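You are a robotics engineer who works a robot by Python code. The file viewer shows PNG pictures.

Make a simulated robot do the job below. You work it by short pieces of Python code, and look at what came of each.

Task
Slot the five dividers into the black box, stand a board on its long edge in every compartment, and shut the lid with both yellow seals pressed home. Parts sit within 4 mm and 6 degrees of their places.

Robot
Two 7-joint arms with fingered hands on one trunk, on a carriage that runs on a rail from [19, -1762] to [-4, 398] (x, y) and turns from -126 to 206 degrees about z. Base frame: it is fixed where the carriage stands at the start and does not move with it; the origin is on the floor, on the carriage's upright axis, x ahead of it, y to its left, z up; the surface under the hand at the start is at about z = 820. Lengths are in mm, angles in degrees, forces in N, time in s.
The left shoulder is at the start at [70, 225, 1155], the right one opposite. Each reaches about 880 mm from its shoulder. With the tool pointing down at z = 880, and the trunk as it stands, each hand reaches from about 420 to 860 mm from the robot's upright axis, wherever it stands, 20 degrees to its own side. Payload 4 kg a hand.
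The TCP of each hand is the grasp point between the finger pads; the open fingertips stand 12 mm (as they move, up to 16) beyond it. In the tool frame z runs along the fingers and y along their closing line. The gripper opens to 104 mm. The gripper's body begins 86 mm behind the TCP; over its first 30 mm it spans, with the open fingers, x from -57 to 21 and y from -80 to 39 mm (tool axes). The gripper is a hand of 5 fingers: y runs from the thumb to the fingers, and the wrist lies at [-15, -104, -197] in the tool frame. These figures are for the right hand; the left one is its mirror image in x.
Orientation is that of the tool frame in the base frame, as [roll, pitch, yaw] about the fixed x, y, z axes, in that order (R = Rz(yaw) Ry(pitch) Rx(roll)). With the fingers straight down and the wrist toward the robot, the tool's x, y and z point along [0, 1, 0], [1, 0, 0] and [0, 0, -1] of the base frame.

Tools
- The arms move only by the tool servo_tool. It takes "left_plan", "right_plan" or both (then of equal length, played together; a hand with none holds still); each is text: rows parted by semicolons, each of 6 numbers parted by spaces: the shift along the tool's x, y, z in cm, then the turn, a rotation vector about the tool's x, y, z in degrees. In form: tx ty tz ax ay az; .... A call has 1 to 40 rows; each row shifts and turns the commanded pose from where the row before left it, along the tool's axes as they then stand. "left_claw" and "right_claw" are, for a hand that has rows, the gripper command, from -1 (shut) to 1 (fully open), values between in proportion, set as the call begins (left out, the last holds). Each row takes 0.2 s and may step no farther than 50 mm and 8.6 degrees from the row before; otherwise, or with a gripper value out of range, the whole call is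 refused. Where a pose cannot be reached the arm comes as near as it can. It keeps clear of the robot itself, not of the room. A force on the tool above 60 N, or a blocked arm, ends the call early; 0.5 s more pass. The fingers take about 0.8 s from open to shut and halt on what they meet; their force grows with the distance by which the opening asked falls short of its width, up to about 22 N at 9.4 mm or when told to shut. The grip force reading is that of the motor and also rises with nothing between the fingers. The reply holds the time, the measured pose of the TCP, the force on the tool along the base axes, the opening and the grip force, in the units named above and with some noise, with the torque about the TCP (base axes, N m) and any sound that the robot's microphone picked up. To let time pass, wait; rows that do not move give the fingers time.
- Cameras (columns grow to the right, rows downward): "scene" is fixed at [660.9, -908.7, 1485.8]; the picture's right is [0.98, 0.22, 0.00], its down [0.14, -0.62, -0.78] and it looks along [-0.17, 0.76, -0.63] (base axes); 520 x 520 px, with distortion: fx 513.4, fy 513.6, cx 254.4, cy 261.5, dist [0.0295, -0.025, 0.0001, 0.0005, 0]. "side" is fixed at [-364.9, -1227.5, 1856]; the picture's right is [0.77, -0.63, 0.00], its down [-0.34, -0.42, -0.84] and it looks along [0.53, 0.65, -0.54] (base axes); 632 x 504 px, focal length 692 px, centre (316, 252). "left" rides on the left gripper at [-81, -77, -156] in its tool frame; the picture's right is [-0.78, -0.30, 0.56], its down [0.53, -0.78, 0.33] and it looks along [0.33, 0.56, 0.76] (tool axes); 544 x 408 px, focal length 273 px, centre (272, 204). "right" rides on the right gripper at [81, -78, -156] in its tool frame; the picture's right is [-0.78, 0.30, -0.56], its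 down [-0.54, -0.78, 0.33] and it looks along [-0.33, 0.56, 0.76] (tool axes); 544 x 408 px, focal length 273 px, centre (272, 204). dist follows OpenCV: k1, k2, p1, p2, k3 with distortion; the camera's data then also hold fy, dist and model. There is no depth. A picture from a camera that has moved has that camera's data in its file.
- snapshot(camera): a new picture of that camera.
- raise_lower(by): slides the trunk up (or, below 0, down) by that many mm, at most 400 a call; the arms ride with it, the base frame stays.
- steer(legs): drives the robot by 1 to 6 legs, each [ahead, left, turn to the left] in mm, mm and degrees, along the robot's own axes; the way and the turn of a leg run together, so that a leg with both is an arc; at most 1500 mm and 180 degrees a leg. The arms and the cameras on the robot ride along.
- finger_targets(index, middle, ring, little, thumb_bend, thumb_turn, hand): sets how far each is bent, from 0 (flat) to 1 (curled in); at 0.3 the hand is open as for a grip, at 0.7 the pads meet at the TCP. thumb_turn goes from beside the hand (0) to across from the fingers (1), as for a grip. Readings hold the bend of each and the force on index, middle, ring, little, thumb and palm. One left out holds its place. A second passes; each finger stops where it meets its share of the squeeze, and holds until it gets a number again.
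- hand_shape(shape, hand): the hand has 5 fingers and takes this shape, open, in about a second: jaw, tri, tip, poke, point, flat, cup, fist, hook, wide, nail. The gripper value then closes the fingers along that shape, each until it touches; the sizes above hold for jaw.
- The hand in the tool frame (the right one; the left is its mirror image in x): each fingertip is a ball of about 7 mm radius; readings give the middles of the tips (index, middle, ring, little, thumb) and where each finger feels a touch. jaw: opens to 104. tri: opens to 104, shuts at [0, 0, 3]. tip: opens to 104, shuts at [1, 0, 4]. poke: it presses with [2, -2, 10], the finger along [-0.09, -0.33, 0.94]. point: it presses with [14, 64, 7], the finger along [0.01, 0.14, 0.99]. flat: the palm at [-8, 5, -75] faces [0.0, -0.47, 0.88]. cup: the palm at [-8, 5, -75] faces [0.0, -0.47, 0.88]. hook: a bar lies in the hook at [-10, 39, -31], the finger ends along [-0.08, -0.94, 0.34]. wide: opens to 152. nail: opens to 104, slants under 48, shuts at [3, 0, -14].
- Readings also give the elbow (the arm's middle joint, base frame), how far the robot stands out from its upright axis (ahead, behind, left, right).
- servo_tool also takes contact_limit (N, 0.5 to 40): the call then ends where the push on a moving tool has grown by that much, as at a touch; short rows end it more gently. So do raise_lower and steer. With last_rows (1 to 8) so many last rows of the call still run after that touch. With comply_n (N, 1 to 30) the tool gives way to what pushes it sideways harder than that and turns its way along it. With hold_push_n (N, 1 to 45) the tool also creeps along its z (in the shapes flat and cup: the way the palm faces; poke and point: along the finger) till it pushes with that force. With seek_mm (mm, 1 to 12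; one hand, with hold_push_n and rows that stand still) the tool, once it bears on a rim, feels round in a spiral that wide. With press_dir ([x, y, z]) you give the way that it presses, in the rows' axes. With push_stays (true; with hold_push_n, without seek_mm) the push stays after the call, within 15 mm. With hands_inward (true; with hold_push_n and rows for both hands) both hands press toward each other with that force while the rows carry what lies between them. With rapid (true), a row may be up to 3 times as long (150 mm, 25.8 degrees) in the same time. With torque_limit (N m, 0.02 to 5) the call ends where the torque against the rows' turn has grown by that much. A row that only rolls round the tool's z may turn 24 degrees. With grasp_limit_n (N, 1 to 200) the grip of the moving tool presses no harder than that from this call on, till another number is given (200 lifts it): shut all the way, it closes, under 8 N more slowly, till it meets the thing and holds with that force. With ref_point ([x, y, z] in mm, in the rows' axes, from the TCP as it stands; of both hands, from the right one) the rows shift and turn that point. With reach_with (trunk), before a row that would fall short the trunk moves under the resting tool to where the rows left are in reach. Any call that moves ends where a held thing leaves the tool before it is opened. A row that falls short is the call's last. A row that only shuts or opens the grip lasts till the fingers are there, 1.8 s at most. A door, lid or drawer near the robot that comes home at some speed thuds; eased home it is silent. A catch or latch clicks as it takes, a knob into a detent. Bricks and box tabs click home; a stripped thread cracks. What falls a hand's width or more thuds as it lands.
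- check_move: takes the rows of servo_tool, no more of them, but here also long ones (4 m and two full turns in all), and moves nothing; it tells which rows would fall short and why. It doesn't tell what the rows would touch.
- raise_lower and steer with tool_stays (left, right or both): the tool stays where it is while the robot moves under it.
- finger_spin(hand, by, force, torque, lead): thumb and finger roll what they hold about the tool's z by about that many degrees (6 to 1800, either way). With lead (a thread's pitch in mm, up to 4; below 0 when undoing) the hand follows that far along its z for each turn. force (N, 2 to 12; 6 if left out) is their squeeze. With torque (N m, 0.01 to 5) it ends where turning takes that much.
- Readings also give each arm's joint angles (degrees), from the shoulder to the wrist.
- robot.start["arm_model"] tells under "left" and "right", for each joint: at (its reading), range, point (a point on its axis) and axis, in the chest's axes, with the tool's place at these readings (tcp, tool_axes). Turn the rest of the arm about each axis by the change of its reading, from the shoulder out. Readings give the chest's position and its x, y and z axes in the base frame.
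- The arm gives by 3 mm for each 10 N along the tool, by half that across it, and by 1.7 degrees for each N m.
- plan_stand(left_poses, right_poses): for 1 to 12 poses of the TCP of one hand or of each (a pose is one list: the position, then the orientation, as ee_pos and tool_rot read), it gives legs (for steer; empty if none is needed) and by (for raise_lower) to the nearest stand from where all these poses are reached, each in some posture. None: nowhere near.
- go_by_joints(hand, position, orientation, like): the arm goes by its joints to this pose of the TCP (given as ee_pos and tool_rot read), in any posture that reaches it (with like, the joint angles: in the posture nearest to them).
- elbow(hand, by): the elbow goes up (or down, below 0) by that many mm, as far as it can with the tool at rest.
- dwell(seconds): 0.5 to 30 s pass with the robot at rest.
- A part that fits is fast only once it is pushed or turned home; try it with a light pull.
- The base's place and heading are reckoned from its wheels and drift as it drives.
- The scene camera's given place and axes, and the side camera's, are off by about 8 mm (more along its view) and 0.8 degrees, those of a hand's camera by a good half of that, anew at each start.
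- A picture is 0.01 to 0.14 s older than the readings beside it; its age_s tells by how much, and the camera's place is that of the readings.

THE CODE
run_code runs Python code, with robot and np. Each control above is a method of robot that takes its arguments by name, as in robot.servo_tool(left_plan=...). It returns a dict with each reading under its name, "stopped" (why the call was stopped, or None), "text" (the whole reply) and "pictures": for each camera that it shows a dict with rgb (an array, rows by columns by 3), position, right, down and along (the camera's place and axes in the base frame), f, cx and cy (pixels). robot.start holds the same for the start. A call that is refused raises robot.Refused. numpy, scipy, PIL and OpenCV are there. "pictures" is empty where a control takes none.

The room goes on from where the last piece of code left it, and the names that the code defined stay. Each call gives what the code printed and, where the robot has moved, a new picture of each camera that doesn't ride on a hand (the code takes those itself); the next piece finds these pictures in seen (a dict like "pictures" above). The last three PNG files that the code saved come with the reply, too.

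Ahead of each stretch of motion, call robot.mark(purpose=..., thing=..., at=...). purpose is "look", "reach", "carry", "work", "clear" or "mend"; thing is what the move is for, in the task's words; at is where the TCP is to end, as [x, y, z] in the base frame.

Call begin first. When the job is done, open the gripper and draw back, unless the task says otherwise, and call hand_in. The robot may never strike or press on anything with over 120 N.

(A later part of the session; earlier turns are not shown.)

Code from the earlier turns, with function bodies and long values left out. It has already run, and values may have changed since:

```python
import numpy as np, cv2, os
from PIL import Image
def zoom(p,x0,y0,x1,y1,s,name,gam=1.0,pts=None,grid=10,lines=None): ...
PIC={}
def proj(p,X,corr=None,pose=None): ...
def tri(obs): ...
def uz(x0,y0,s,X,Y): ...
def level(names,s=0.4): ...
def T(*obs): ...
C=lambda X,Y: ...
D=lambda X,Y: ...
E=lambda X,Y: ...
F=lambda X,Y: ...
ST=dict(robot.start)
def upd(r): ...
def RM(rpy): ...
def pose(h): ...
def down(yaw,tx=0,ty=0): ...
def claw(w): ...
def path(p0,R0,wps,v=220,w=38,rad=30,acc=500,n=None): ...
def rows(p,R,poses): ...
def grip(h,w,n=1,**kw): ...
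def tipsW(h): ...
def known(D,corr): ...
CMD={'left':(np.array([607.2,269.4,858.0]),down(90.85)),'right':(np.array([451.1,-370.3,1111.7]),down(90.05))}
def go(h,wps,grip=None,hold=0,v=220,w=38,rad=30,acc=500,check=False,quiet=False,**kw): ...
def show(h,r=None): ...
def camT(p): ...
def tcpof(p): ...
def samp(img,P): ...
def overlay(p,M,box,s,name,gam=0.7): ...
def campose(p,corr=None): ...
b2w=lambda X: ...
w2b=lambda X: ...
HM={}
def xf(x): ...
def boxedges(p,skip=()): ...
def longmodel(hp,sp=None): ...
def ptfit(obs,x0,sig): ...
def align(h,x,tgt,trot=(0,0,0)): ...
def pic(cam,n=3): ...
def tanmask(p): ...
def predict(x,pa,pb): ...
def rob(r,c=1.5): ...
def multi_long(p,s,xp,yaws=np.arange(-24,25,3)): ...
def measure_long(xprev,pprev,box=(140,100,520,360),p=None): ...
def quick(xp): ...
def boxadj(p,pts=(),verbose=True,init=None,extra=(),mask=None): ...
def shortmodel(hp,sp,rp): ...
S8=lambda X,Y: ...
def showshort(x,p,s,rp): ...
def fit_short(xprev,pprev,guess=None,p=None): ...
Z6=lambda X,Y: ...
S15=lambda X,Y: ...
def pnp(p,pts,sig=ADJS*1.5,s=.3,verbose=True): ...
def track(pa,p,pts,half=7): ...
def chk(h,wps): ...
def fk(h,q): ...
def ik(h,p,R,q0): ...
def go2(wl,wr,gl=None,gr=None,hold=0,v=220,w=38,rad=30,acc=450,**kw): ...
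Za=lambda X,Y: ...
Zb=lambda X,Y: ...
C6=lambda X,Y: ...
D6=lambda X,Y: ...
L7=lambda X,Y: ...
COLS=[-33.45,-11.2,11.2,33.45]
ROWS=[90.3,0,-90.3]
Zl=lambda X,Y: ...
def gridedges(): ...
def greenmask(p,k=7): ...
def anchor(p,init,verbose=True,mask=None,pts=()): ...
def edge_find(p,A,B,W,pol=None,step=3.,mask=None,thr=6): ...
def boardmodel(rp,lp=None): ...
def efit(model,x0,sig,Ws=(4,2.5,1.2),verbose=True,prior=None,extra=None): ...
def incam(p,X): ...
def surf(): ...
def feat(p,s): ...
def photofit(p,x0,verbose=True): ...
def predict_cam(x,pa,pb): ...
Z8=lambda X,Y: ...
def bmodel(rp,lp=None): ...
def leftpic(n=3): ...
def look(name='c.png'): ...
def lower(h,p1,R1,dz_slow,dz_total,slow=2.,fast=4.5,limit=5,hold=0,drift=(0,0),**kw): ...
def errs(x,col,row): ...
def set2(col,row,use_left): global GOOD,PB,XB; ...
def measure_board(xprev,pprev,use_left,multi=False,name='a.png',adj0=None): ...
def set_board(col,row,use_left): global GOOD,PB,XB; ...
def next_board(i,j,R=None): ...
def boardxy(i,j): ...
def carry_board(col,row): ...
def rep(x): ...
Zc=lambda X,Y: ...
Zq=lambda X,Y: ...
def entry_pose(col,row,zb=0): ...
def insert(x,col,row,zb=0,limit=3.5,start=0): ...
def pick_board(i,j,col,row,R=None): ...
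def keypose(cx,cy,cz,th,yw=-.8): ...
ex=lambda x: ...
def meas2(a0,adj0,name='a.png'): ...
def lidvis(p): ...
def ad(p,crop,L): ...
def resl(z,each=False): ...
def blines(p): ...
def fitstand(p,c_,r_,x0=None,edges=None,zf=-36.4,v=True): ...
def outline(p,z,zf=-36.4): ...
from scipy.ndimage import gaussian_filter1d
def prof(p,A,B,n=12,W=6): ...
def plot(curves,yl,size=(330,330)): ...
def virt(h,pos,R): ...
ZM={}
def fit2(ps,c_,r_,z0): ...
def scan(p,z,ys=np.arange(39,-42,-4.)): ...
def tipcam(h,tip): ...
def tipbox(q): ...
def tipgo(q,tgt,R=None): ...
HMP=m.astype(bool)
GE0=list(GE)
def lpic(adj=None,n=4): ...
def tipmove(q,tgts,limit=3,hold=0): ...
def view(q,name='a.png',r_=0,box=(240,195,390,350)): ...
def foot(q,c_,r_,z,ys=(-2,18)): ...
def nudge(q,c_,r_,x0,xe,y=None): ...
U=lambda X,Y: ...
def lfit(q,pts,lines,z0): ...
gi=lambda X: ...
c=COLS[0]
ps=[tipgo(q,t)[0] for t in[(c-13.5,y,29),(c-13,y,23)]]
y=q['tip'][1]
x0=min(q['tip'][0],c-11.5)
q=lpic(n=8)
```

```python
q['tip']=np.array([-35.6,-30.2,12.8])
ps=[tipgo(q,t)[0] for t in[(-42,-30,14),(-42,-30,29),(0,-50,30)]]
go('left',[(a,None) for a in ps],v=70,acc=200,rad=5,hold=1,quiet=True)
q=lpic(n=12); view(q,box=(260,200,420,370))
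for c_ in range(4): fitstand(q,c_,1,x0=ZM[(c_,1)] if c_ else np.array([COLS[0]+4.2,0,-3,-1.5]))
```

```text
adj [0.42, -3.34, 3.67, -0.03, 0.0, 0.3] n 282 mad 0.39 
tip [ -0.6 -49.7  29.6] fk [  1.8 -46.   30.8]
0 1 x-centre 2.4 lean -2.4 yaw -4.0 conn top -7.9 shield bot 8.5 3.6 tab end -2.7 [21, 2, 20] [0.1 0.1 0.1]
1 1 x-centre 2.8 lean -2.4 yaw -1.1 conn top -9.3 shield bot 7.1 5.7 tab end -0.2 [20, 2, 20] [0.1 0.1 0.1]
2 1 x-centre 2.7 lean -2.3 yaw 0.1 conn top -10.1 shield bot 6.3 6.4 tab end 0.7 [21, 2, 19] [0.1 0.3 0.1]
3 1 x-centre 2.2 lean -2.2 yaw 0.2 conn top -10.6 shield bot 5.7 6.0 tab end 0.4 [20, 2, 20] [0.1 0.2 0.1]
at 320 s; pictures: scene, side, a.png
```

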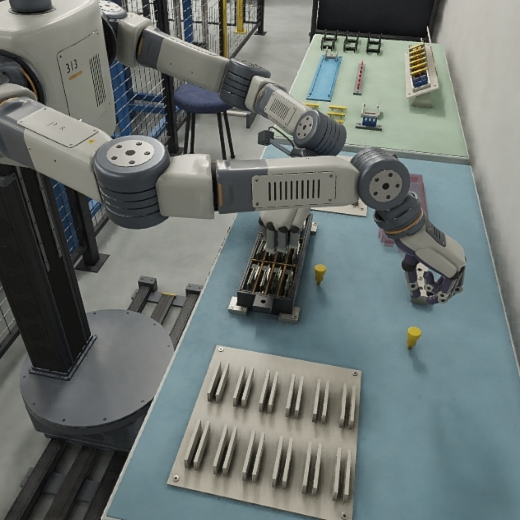

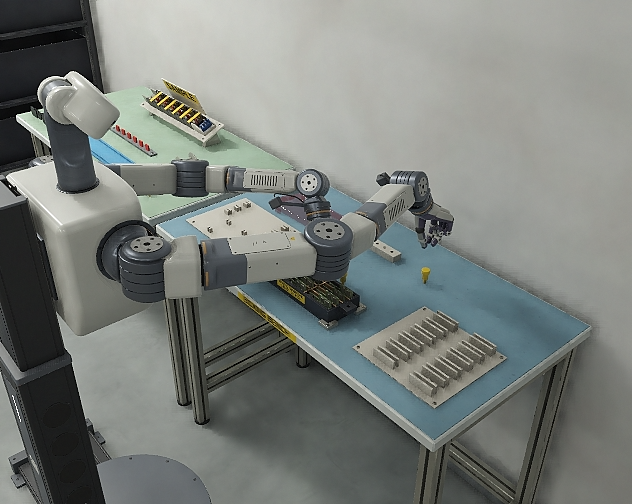

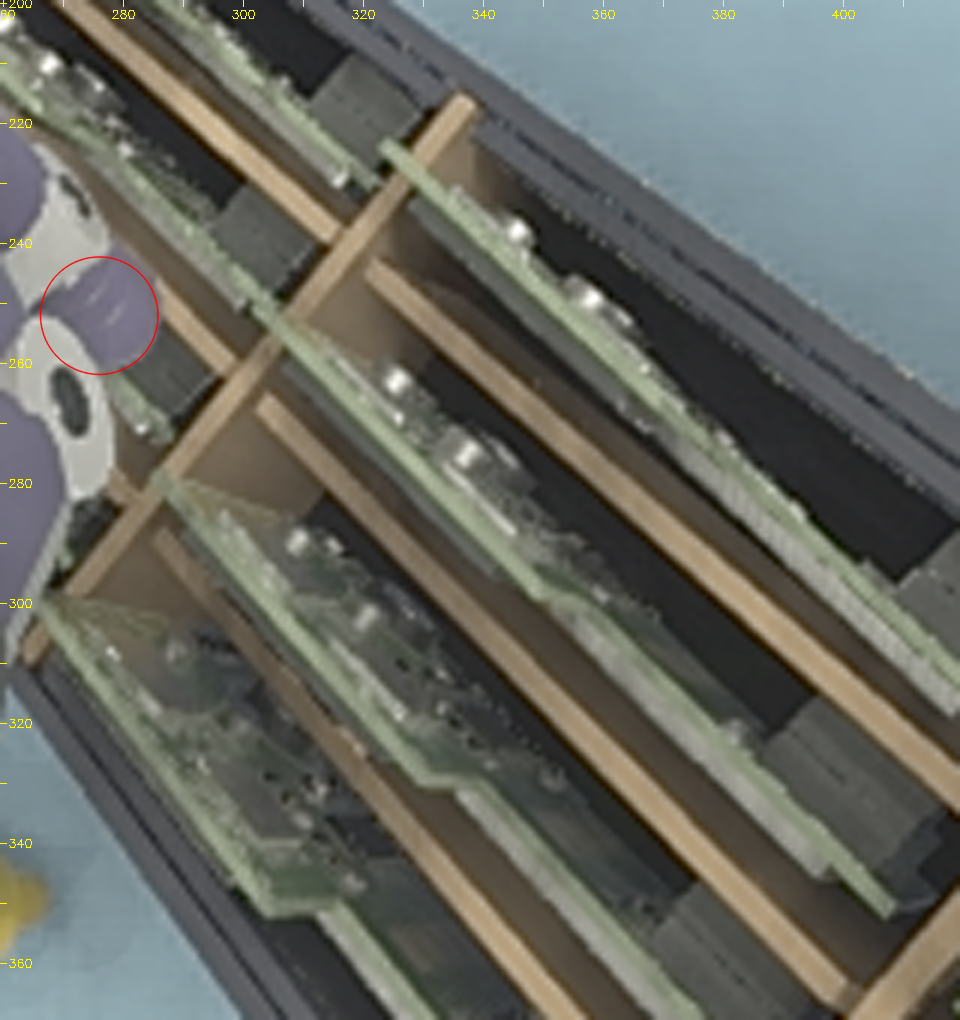

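```python
QN=q; ks=[k for k in PIC if k.startswith('left')]; qp=PIC[ks[-2]]; print(ks[-3:],qp['adj'])
U=lambda X,Y:np.array(uz(230,205,6,X,Y))
sv=HM['left']; HM['left']=HMP
anchor(qp,[-.6,-3.6,2.8,-.1,0,.2],pts=[(b2w([-46.2,45.15,.5]),U(884,738)),(b2w([-46.2,-45.15,.5]),U(305,170))],verbose=2); HM['left']=sv
print(tipbox(qp))
zz=lfit(qp,[([0,4,50.9],U(402,543)),([0,4,35.5],U(483,551)),([0,41.5,35.5],U(720,853))],[([0,-42,50.9],[0,4,50.9],U(305,412))],np.array([COLS[0]+3,0,3,-2])); print(np.round(zz-[COLS[0],0,0,0,0],1))
Qs=dict(qp); Qs['rgb']=np.clip((qp['rgb'].astype(float)-5)*2.2,0,255).astype(np.uint8)
g=xf(np.r_[zz[0],zz[1],-36.4+zz[4],0,zz[2],zz[3]])
L=[proj(qp,[g(A),g(B)]) for A,B in [([-.8,-42.5,0],[-.8,24,0])]]+[proj(qp,[b2w(A),b2w(B)]) for A,B,_ in GE0]
zoom(Qs,270,235,385,360,8,'a.png',1,lines=L)
ims=[]
for c_ in(1,2,3):
    z,_=fitstand(QN,c_,1,x0=ZM[(c_,1)],v=False); cs=[foot(QN,c_,1,z,ys) for ys in[(2,10),(10,20),(-38,-30)]]; ims.append(plot([(o,v[:,1]) for o,v in cs],(0,80),(420,300)))
Image.fromarray(np.hstack(ims)).save('b.png')
for c_ in range(4):
    z,_=fitstand(QN,c_,1,x0=ZM[(c_,1)] if c_ else np.array([COLS[0]+2.4,0,-2.4,-4]),v=False); print(c_,np.round(z[2:],1),scan(QN,z))
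```

```text
['left207', 'left208', 'left209'] [-2.  -7.3 -1.4 -0.2  0.1  0.3]
adj [-1.25, -3.66, 2.99, -0.03, 0.06, 0.36] n 118 mad 0.33 [(32, -0.4), (13, -1.7), (4, -0.1), (24, 0.2), (22, 0.7), (6, 0.0), (8, 0.1), (9, 0.1)]
[-37.1 -29.3  13.6]
[ 0.8  0.6 -0.9 -0.9  0.1  0.2  0.  -0. ]
[ 1.2 -0.8  4.2 -4.3 -0. ]
0 [-2.3 -4. ]  0.2  0.2  0.2  0.2  0.3  0.3  0.3  0.3   |    |  -0.0 -0.1 -0.0 -0.0  0.0  0.0  0.1  0.1  0.2  0.2  0.2
1 [-2.4 -1.1]  0.1  0.1  0.1  0.1  0.1  0.1  0.1  0.1   |    |  -0.2 -0.2 -0.1 -0.1 -0.2 -0.2 -0.2 -0.3 -0.3 -0.3 -0.6
2 [-2.3  0.1] -0.0 -0.1 -0.1 -0.0 -0.0 -0.0 -0.0  0.0   |    |  -0.3 -0.3 -0.2 -0.1 -0.2 -0.3 -0.4 -0.5 -0.4 -0.4 -0.1
3 [-2.2  0.2] -0.0 -0.1 -0.1 -0.1 -0.2 -0.1 -0.2 -0.1   |    |  -0.2 -0.3 -0.3 -0.3 -0.6 -0.5 -0.3 -0.2 -0.2 -0.2 -1.0
at 320 s; pictures: a.png, b.png
```

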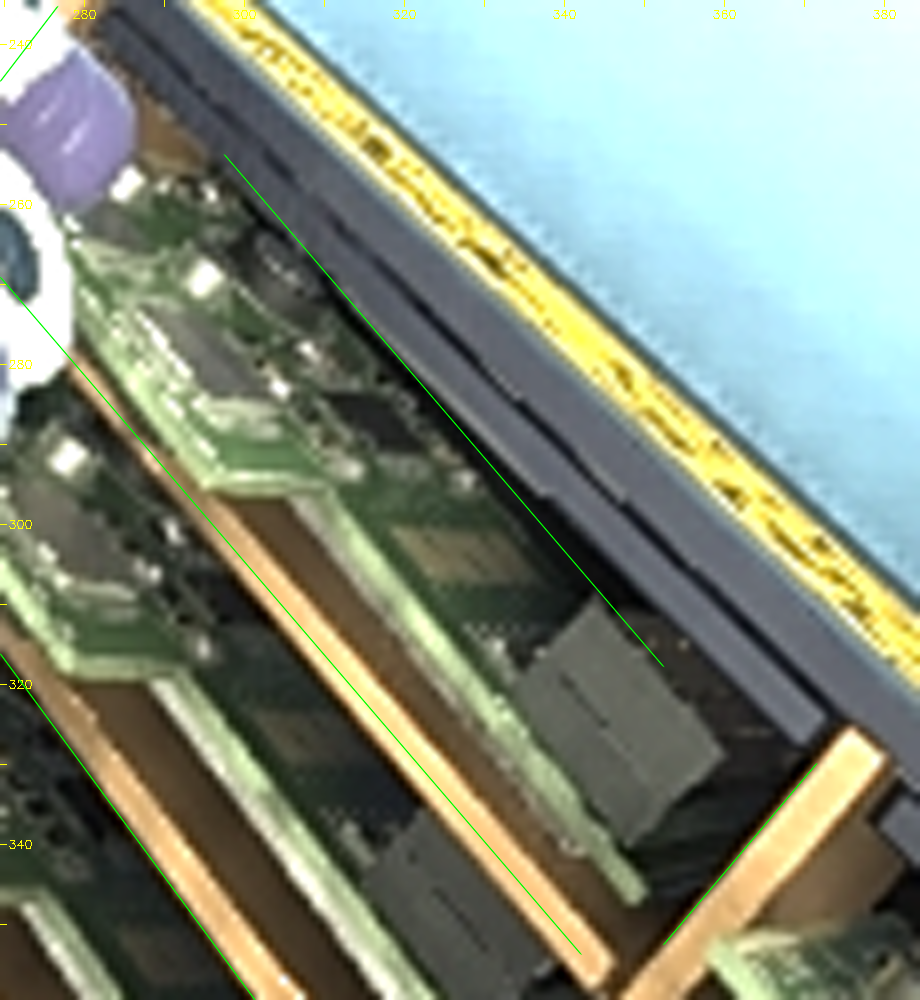

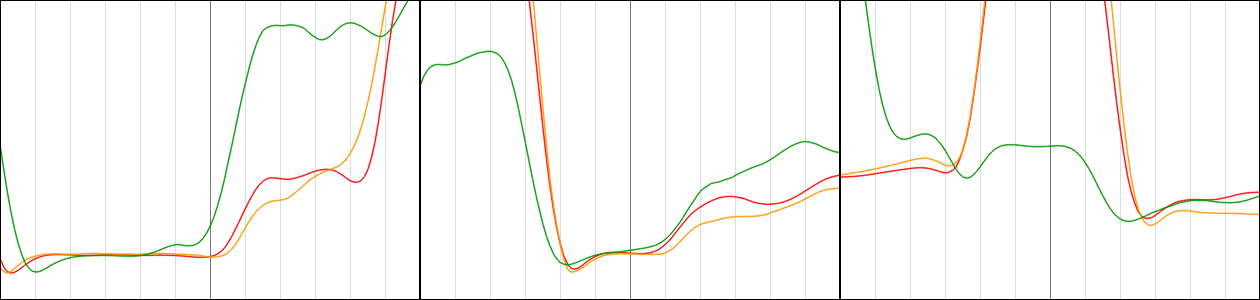

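```python
ADJL=np.array([-1.0,-3.7,2.9,-.08,.03,.28])
def lpic(adj=None,n=4):
    q=pic('left',n); sv=HM['left']; HM['left']=HMP; mad=anchor(q,ADJL); HM['left']=sv
    if np.abs(q['adj']-ADJL)[:3].max()>2.4 or mad>.45: q['adj']=ADJL.copy(); print('anchor rejected')
    q['tip']=tipbox(q); q['cmd']=CMD['left']
    print('tip',q['tip'],'fk',w2b(pose('left')[0]+pose('left')[1].apply(q['tips'][0]))); return q
q=QN; c=COLS[0]; y=-32
ps=[tipgo(q,t)[0] for t in[(c-12,y,29),(c-11.5,y,20)]]
go('left',[(a,None) for a in ps],v=110,acc=300,rad=5,hold=1,quiet=True)
q=lpic(); y=q['tip'][1]; x0=min(q['tip'][0],c-11.)
r=tipmove(q,[(x0+.5,y,16),(x0+2.5,y,14.2)]+[(x,y,14.2) for x in np.linspace(x0+2.5,c-2.2,4)[1:]])
q=lpic(n=8); view(q,box=(230,205,380,360))
z2,_=fitstand(q,0,1,x0=np.array([c+1.5,ROWS[1]-.5,5,-2.5]),edges=[([0,40,35.5],[0,7,35.5]),([0,3,50.9],[0,-16,50.9])])
```

```text
adj [-1.69, -3.54, 3.07, -0.03, 0.11, 0.34] n 142 mad 0.24 
tip [-43.6 -30.1  22.1] fk [-42.1 -27.3  21.4]
left t 322.6 pos [505.1, -126.6, 877.5] rot [-179.9, 0.1, -21.8] F [0.2, -0.1, -0.8] T [0.0, -0.03, -0.02] w 0.1 ff [0.1, 0.1, 0.1, 0.0, 0.1, 0.0] stop None
adj [-0.36, -4.88, 1.75, -0.03, 0.21, 0.32] n 150 mad 0.53 
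anchor rejected
tip [-36.7 -31.2  13.8] fk [-36.3 -27.4  11.8]
0 1 x-centre 2.4 lean 4.3 yaw -3.3 conn top -4.6 shield bot 8.4 4.5 tab end 3.8 [19, 9] [0.1 0.2]
at 323 s; pictures: scene, side, a.png
```

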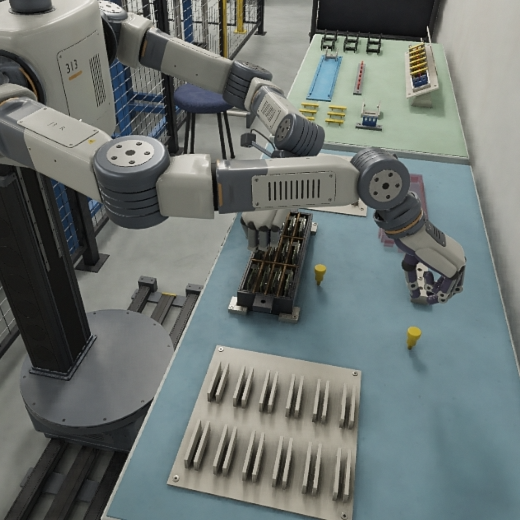

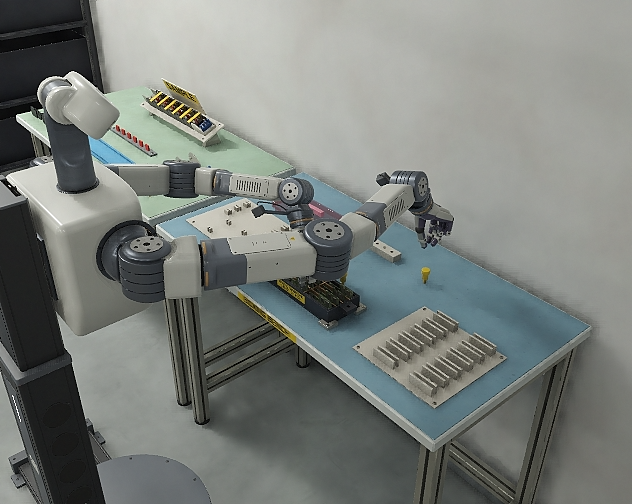

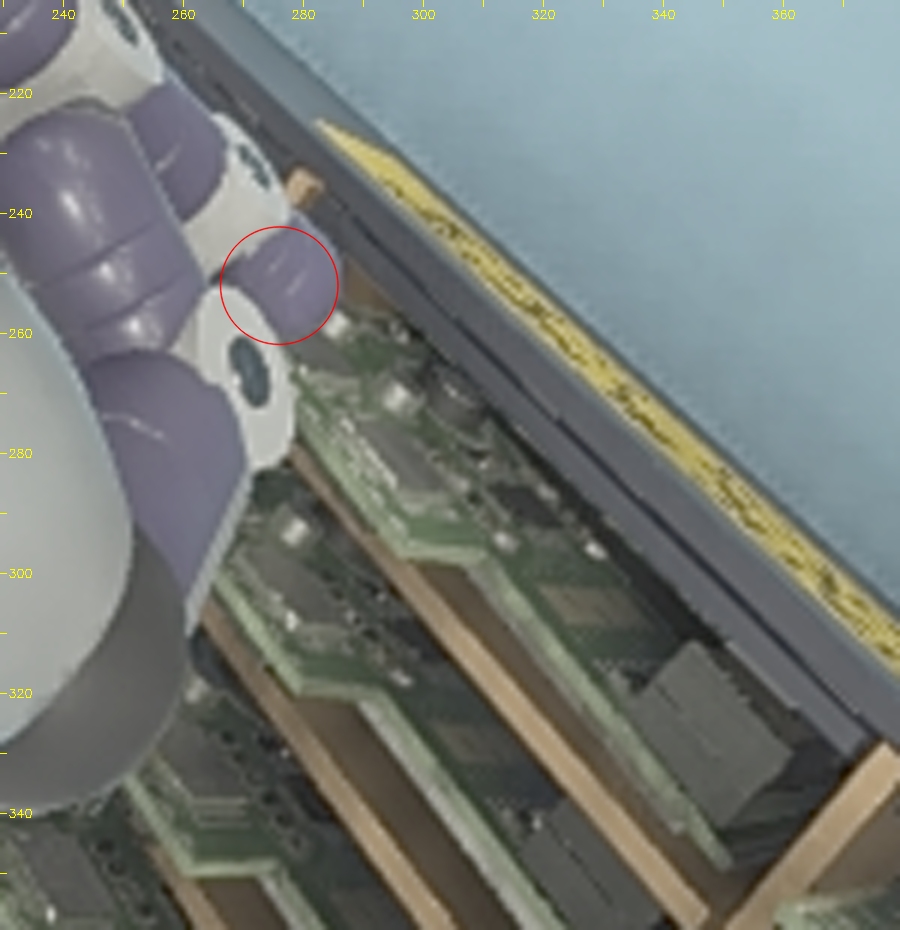

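```python
r=tipmove(q,[q['tip']+[.9,0,0],q['tip']+[1.7,0,0]])
q=lpic(n=8); view(q,box=(230,205,380,360))
z2,_=fitstand(q,0,1,x0=np.array([c+2.4,ROWS[1]-.5,5,-2]),edges=[([0,40,35.5],[0,7,35.5]),([0,3,50.9],[0,-16,50.9])])
```

```text
left t 323.4 pos [506.7, -129.1, 879.4] rot [-179.9, 0.1, -21.8] F [0.1, -1.2, -0.4] T [-0.01, -0.01, 0.01] w 0.1 ff [0.0, 0.0, 0.0, 0.1, 0.0, 0.0] stop None
adj [-0.06, -5.83, 0.9, -0.04, 0.04, 0.25] n 143 mad 0.36 
tip [-37.8 -31.4  15.4] fk [-34.7 -29.9  13.7]
0 1 x-centre -0.0 lean 6.2 yaw -2.5 conn top -6.4 shield bot 5.7 2.6 tab end 3.6 [19, 9] [0.1 0.1]
at 324 s; pictures: scene, side, a.png
```

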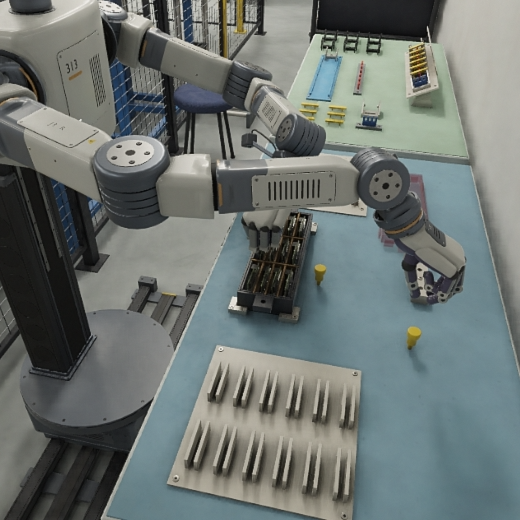

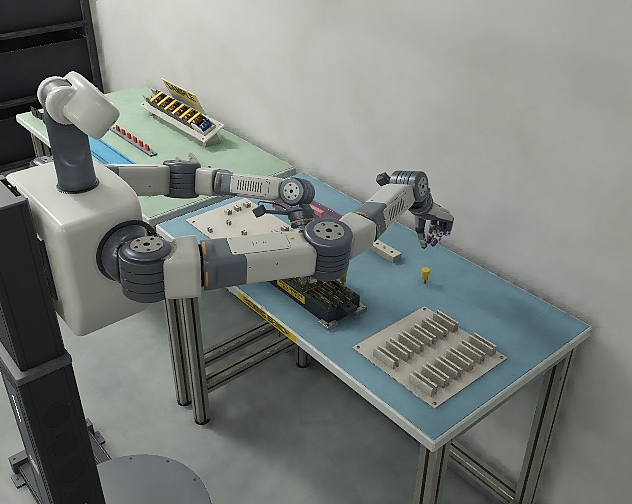

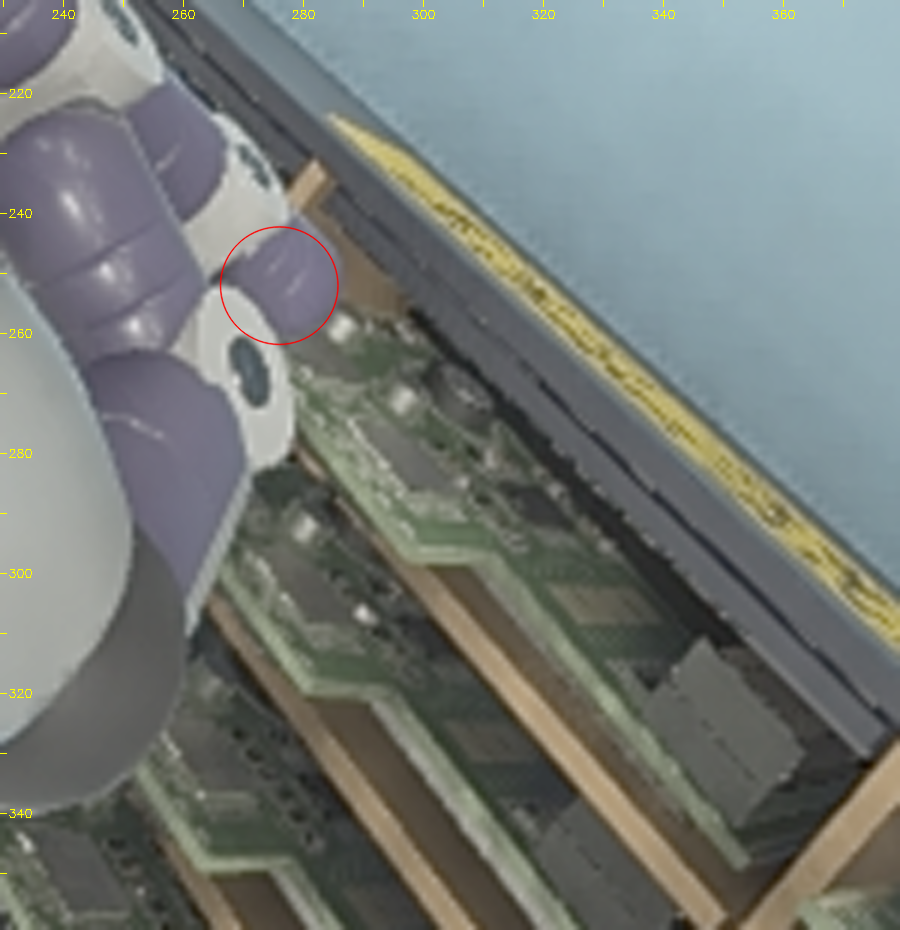

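```python
r=tipmove(q,[q['tip']+[1,0,0],q['tip']+[2,0,0]])
q=lpic(n=8); view(q,box=(230,205,380,360))
z2,_=fitstand(q,0,1,x0=np.array([c+1.5,ROWS[1]-.5,6,-1.5]),edges=[([0,40,35.5],[0,7,35.5]),([0,3,50.9],[0,-16,50.9])])
```

```text
left t 324.3 pos [510.3, -127.6, 878.2] rot [-179.9, 0.1, -21.8] F [-0.3, -0.2, 0.1] T [0.01, 0.04, 0.01] w 0.1 ff [0.0, 0.1, 0.1, 0.0, 0.1, 0.0] stop None
adj [-0.76, -6.06, 1.35, 0.01, 0.14, 0.33] n 145 mad 0.66 
anchor rejected
tip [-32.  -31.9  13.3] fk [-31.1 -28.5  12.5]
0 1 x-centre 5.7 lean 2.9 yaw -1.0 conn top -3.5 shield bot 10.3 9.0 tab end 7.4 [19, 4] [0.1 0.9]
at 325 s; pictures: scene, side, a.png
```

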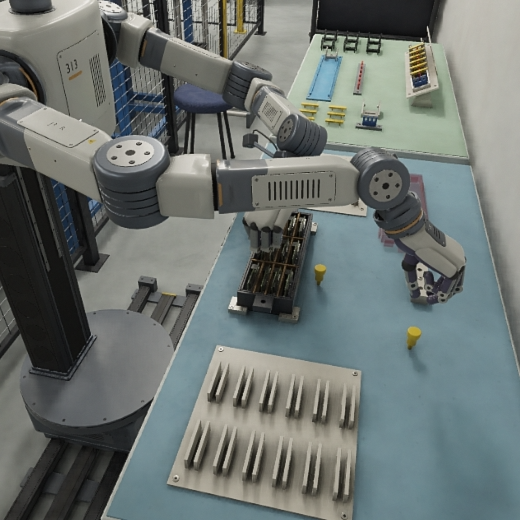

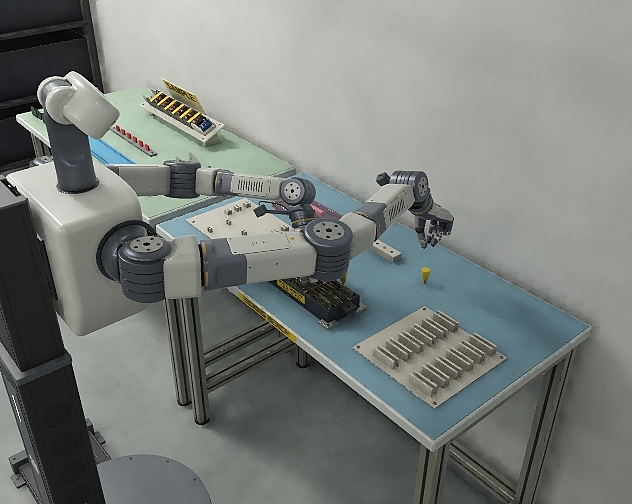

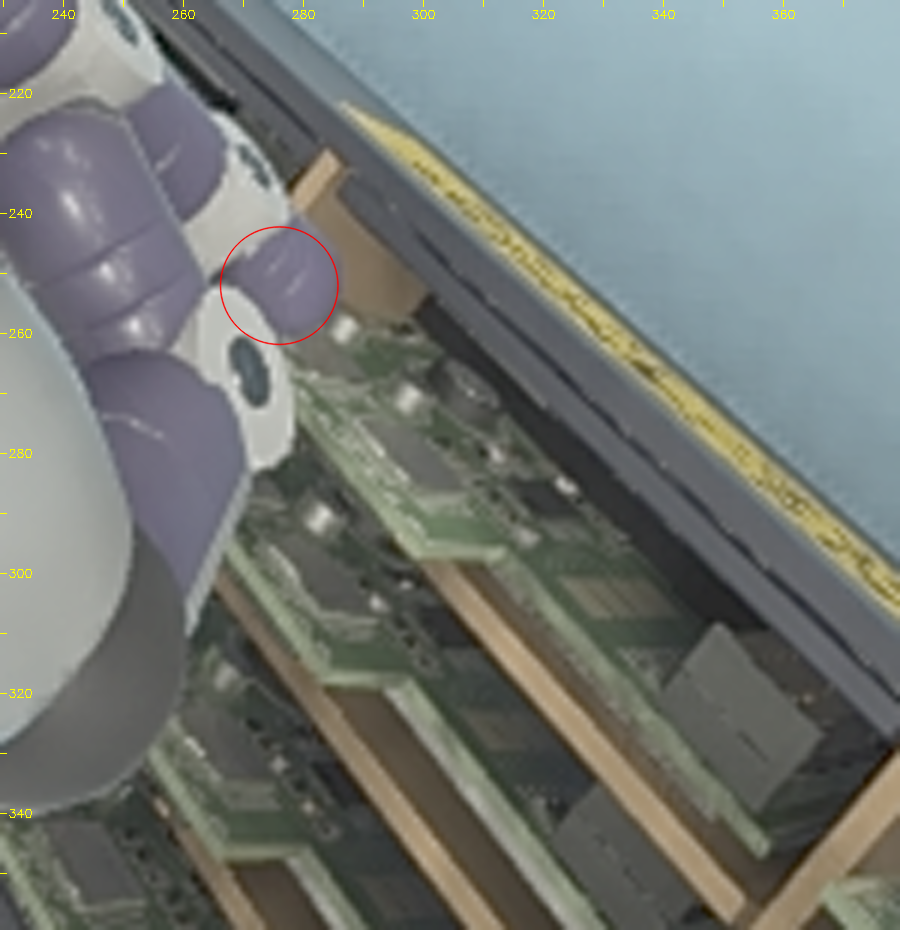

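```python
q['tip']=np.array([-35.3,-31.,14.2])
ps=[tipgo(q,t)[0] for t in[(-42.5,-31,15),(-42.5,-31,29),(0,-52,30)]]
go('left',[(a,None) for a in ps],v=70,acc=200,rad=5,hold=1,quiet=True)
q=lpic(n=12); view(q,box=(260,200,420,370))
for c_ in range(4):
    z,_=fitstand(q,c_,1,x0=ZM[(c_,1)] if c_ else np.array([COLS[0]+3.5,0,-2,-1.5])); print('   ',scan(q,z))
```

```text
adj [-0.87, -2.68, 4.03, 0.05, -0.06, 0.25] n 283 mad 0.38 
tip [  0.8 -53.8  27. ] fk [  1.9 -51.5  26.7]
0 1 x-centre 3.7 lean -2.2 yaw -0.9 conn top -8.4 shield bot 7.9 6.8 tab end 1.1 [22, 2, 19] [0.1 0.1 0.1]
     0.2  0.2  0.2  0.2  0.2  0.2  0.2  0.3   |    |  -0.1 -0.1 -0.0  0.0  0.0 -0.0 -0.0  0.1  0.1  0.2  0.4
1 1 x-centre 2.9 lean -2.5 yaw -1.0 conn top -9.3 shield bot 7.1 5.9 tab end -0.0 [22, 2, 20] [0.2 0.9 0.1]
     0.2  0.1  0.1  0.1  0.1  0.0  0.0  0.1   |    |  -0.2 -0.3 -0.3 -0.3 -0.2 -0.3 -0.2 -0.2 -0.2 -0.2 -0.3
2 1 x-centre 2.8 lean -2.4 yaw 0.2 conn top -10.1 shield bot 6.3 6.5 tab end 0.8 [22, 2, 21] [0.1 0.1 0.1]
    -0.0 -0.0 -0.0 -0.1 -0.0  0.0  0.0  0.0   |    |  -0.2 -0.3 -0.2 -0.2 -0.4 -0.4 -0.3 -0.3 -0.3 -0.3 -0.1
3 1 x-centre 2.0 lean -1.9 yaw 0.2 conn top -10.6 shield bot 5.5 5.8 tab end 0.4 [19, 2, 21] [0.1 0.2 0.1]
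     0.4 -0.0 -0.0 -0.1 -0.1 -0.1 -0.1 -0.1   |    |  -0.3 -0.2 -0.3 -0.2 -0.2 -0.2 -0.3 -0.2 -0.2 -0.4 -0.1
at 327 s; pictures: scene, side, a.png
```

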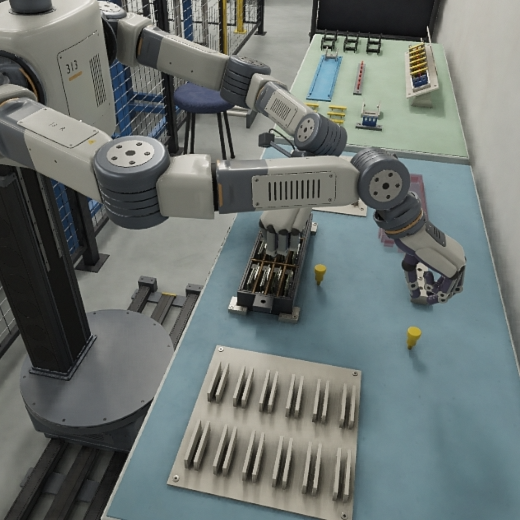

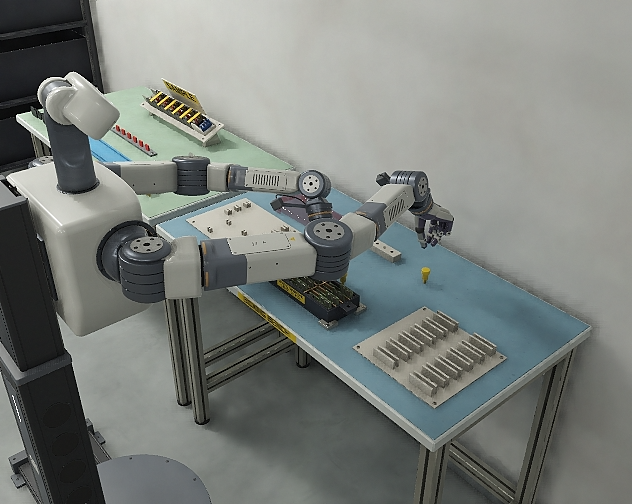

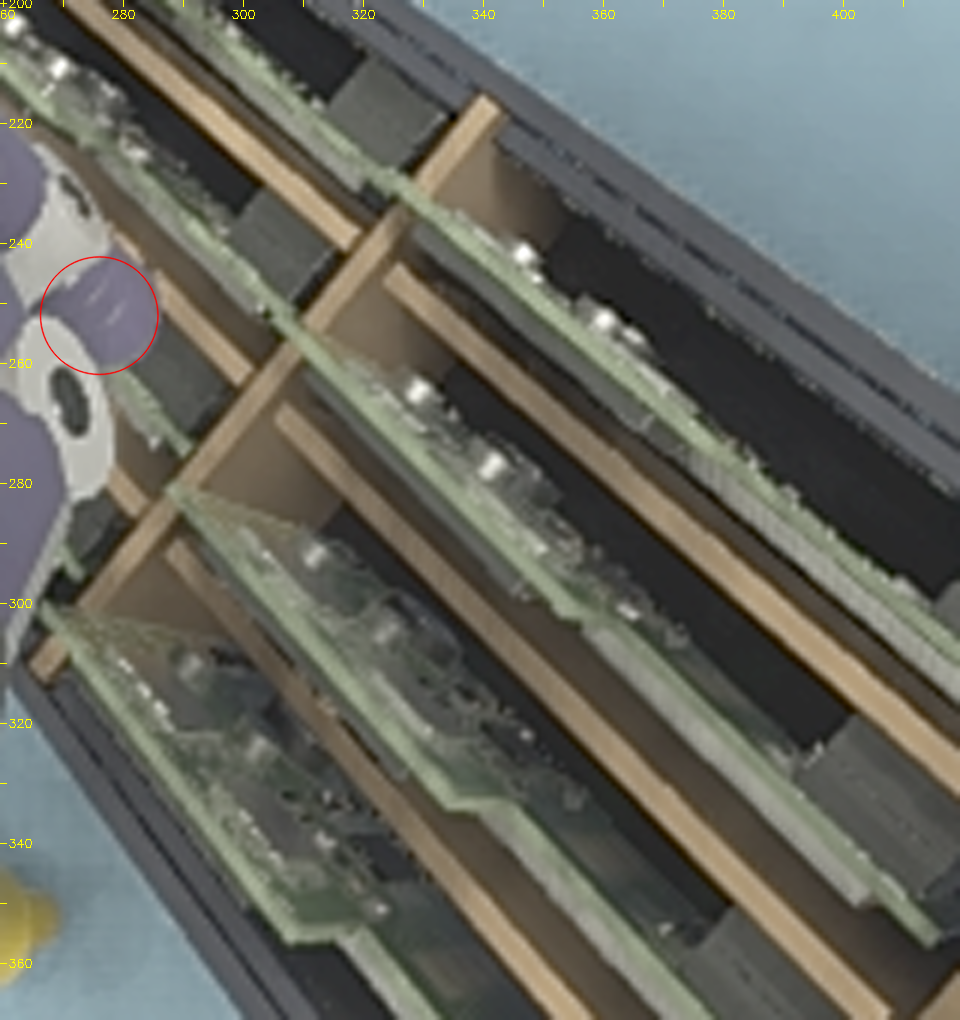

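```python
ps=[tipgo(q,t)[0] for t in[(2.6,-116,27),(2.6,-118,25)]]
go('left',[(a,None) for a in ps],v=110,acc=300,rad=3,hold=1,quiet=True)
q=lpic(n=12); view(q,box=(240,205,400,375)); ims=[]
for c_ in range(4):
    z,_=fitstand(q,c_,2,x0=ZM[(c_,2)],edges=[([0,40,35.5],[0,7,35.5]),([0,3,50.9],[0,(-40,-40,-12,-10)[c_],50.9])]); print('   ',scan(q,z))
    if c_ in(1,2): cs=[foot(q,c_,2,z,ys) for ys in[(2,10),(10,20)]]; ims.append(plot([(o,v[:,1]) for o,v in cs],(0,80),(420,300)))
Image.fromarray(np.hstack(ims)).save('b.png')
```

```text
adj [0.22, -3.27, 2.52, 0.05, 0.17, 0.05] n 280 mad 0.33 
tip [   1.5 -116.4   26.6] fk [   4.3 -114.5   25.1]
0 2 x-centre 2.9 lean -2.1 yaw -2.1 conn top -8.4 shield bot 7.8 5.3 tab end -0.5 [18, 18] [0.1 0.2]
     0.1  0.1  0.2  0.1  0.2  0.2  0.2  0.2   |    |  -0.0 -0.0 -0.0  0.1  0.1 -0.1  0.0  0.1  0.2  0.2  0.2
1 2 x-centre 2.5 lean -1.2 yaw -0.1 conn top -9.5 shield bot 6.2 6.1 tab end 1.4 [17, 18] [0.2 0.1]
     0.0 -0.1  0.1  0.1  0.1  0.0  0.0 -0.0   |    |  -0.2 -0.3 -0.2 -0.2 -0.3 -0.2 -0.2 -0.3 -0.4 -0.4 -0.3
2 2 x-centre 3.2 lean -4.2 yaw -0.9 conn top -9.9 shield bot 7.3 6.2 tab end -1.1 [17, 6] [0.1 0.1]
    -0.0 -0.1 -0.1  0.0 -0.0 -0.0 -0.1 -0.1   |    |  -0.2 -0.2 -0.2 -0.3 -0.3 -0.4 -0.6 -0.1  1.2  1.6  1.5
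3 2 x-centre 0.9 lean 0.4 yaw 0.5 conn top -10.5 shield bot 4.4 5.0 tab end 1.6 [17, 6] [0.1 0.1]
code127:12: RuntimeWarning: invalid value encountered in scalar divide
  i=np.argmax(gr); w=np.clip(gr-.7*gr[i],0,None); out.append('%4.1f'%((w*o).sum()/w.sum()))
    -0.0 -0.1 -0.2 -0.2 -0.3 -0.3 -0.3 -0.3   |    |  -0.5 -0.4 -0.5 -0.6 -2.2  nan  nan  nan  nan  2.8  2.4
at 328 s; pictures: scene, side, a.png, b.png
```

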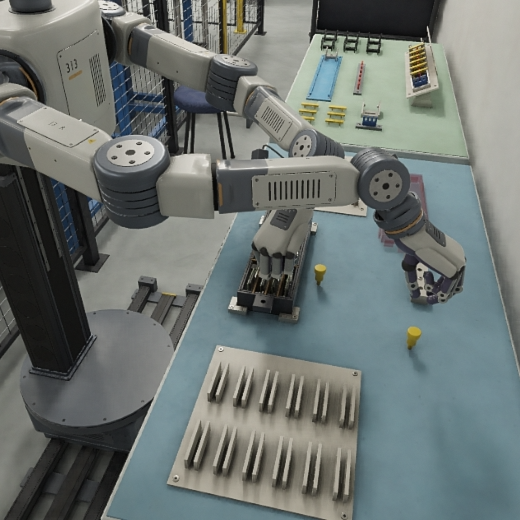

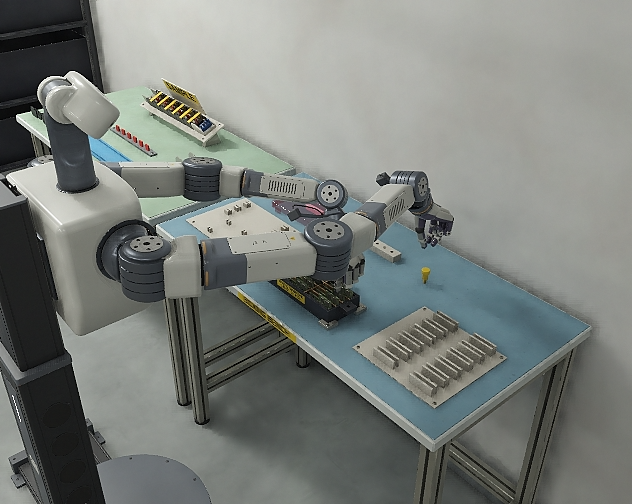

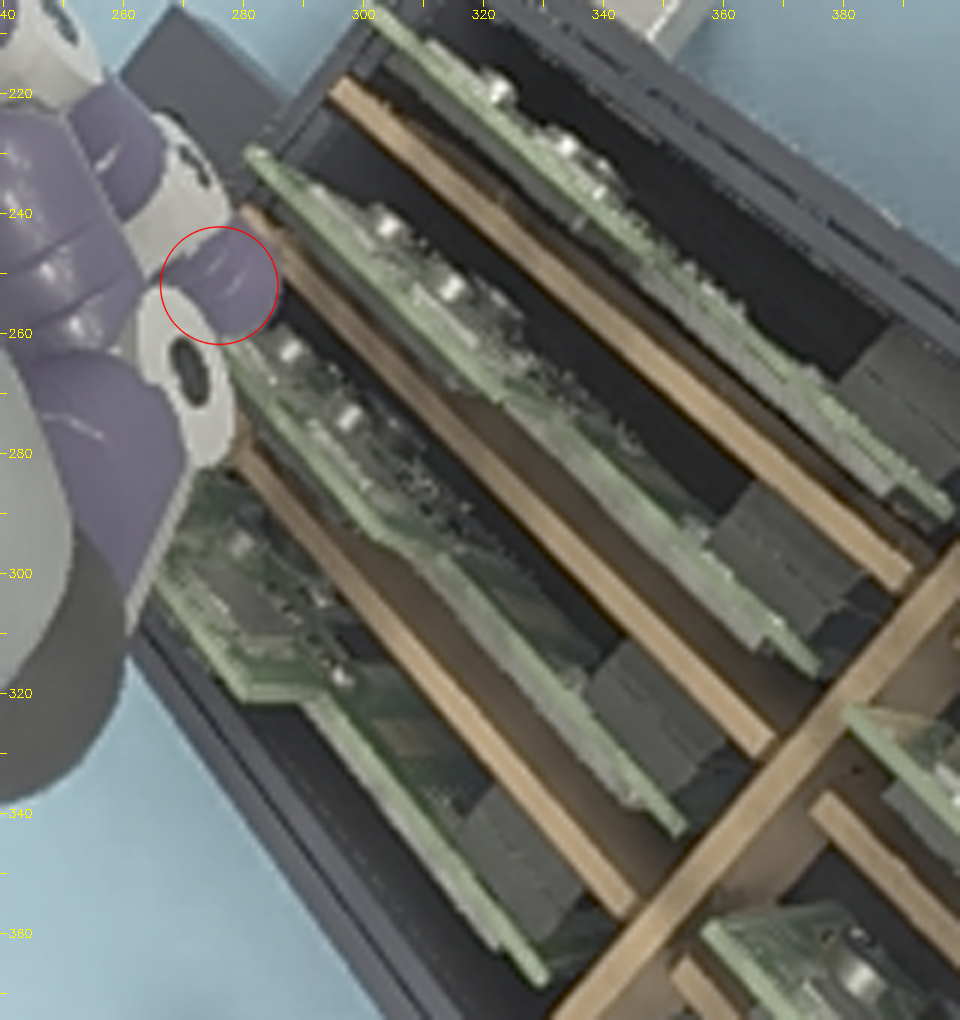

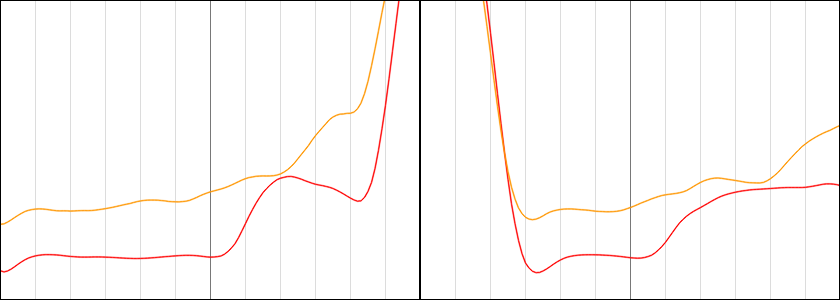

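```python
def footx(q,c_,r_):
    o,v=prof(q,b2w([COLS[c_]+2.5,ROWS[r_]+1,-36.4]),b2w([COLS[c_]+2.5,ROWS[r_]+9,-36.4]),n=24,W=5); v=v[:,1]
    d=gaussian_filter1d(v,3,order=1); d[(o<-3.2)|(o>3)]=0; i=np.argmax(d); return round(o[i]+2.5,1),(o+2.5,v)
f0=footx(q,2,2); print('foot',f0[0]); c=COLS[2]; y=q['tip'][1]; x0=2.2
r=tipmove(q,[(x0,y,22),(x0,y,18),(x0+.2,y,15.3),(x0+1.4,y,14.2)]+[(x,y,14.2) for x in np.linspace(x0+1.4,c-2,4)[1:]])
q=lpic(n=8); view(q,box=(240,205,400,375)); f1=footx(q,2,2); print('foot',f1[0]); Image.fromarray(plot([f0[1],f1[1]],(0,80),(420,300))).save('b.png')
```

```text
foot 3.7
left t 329.6 pos [553.8, -214.0, 878.6] rot [-179.9, 0.3, -21.8] F [-0.3, 1.0, -0.5] T [0.04, -0.03, 0.02] w 0.1 ff [0.0, 0.0, 0.0, 0.1, 0.0, 0.1] stop None
adj [-0.43, -3.7, 1.02, 0.07, 0.15, 0.06] n 302 mad 0.34 
tip [   9.6 -115.9   14.1] fk [  11.6 -115.2   12.9]
foot 3.6
at 330 s; pictures: scene, side, a.png, b.png
```

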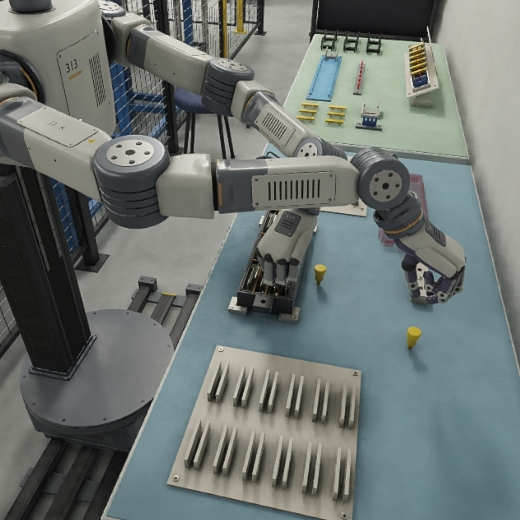

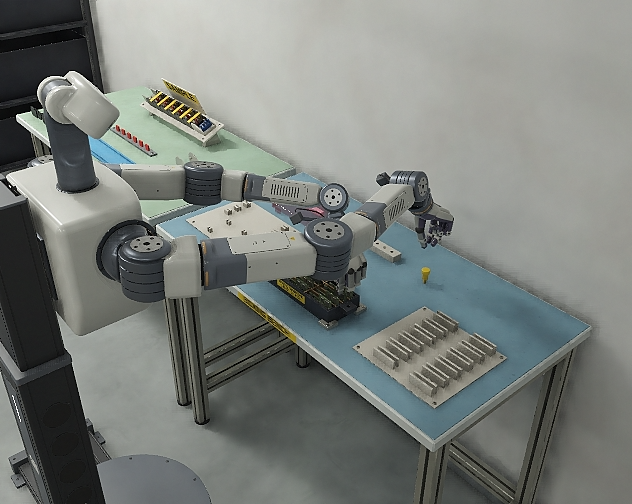

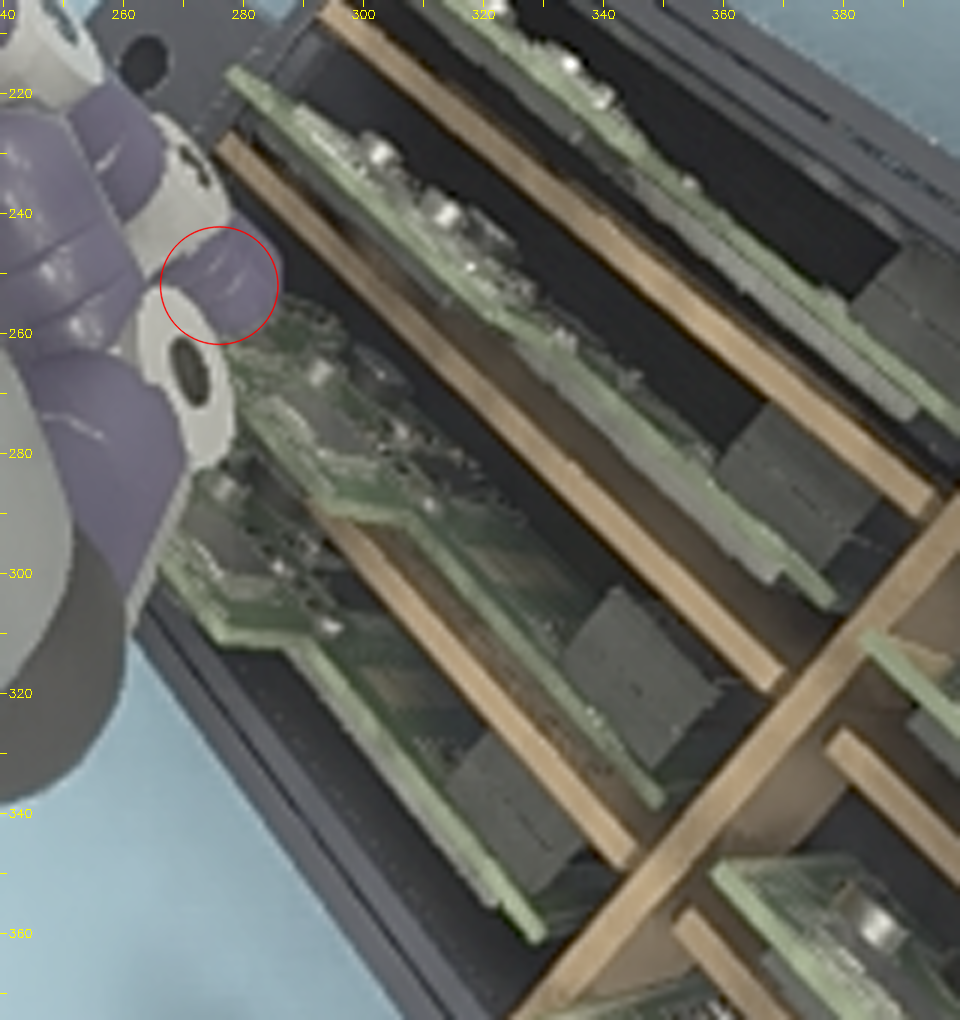

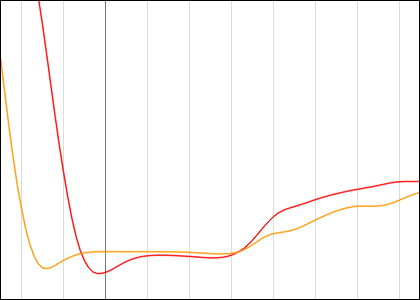

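```python
for k,st in enumerate([.8,.45,.4,.4]):
    r=tipmove(q,[q['tip']+[st,0,0]]); q=lpic(n=8); f1=footx(q,2,2); print('foot',f1[0])
    if f1[0]<=2.5 or ST['left_finger forces'][0]>.5: break
view(q,box=(240,205,400,375)); Image.fromarray(plot([f0[1],f1[1]],(0,80),(420,300))).save('b.png')
```

```text
left t 330.2 pos [554.4, -213.1, 878.0] rot [-179.9, 0.3, -21.8] F [0.4, -0.2, -0.3] T [-0.02, 0.0, 0.03] w 0.1 ff [0.1, 0.0, 0.1, 0.1, 0.1, 0.0] stop None
adj [0.86, -2.58, 2.69, 0.1, 0.06, 0.03] n 313 mad 0.14 
tip [   9.5 -115.6   14.3] fk [  10.9 -114.4   12.9]
foot 5.0
left t 330.6 pos [554.4, -213.1, 878.0] rot [-179.9, 0.3, -21.8] F [-0.9, 0.4, -1.0] T [0.01, -0.02, 0.04] w 0.1 ff [0.0, 0.0, 0.1, 0.0, 0.0, 0.0] stop None
adj [0.79, -2.47, 2.69, 0.1, 0.06, 0.03] n 313 mad 0.15 
tip [   9.9 -115.7   14.9] fk [  11.2 -114.6   13.4]
foot 3.3
left t 331.5 pos [556.8, -211.1, 878.7] rot [-179.9, 0.3, -21.8] F [-1.0, 0.3, -0.3] T [-0.04, 0.04, 0.0] w 0.1 ff [0.1, 0.0, 0.1, 0.1, 0.1, 0.1] stop None
adj [0.09, -2.47, 2.29, 0.2, 0.07, 0.1] n 316 mad 0.14 
tip [  10.9 -115.4   14.8] fk [  13.6 -112.6   14.1]
foot 0.4
at 332 s; pictures: scene, side, a.png, b.png
```

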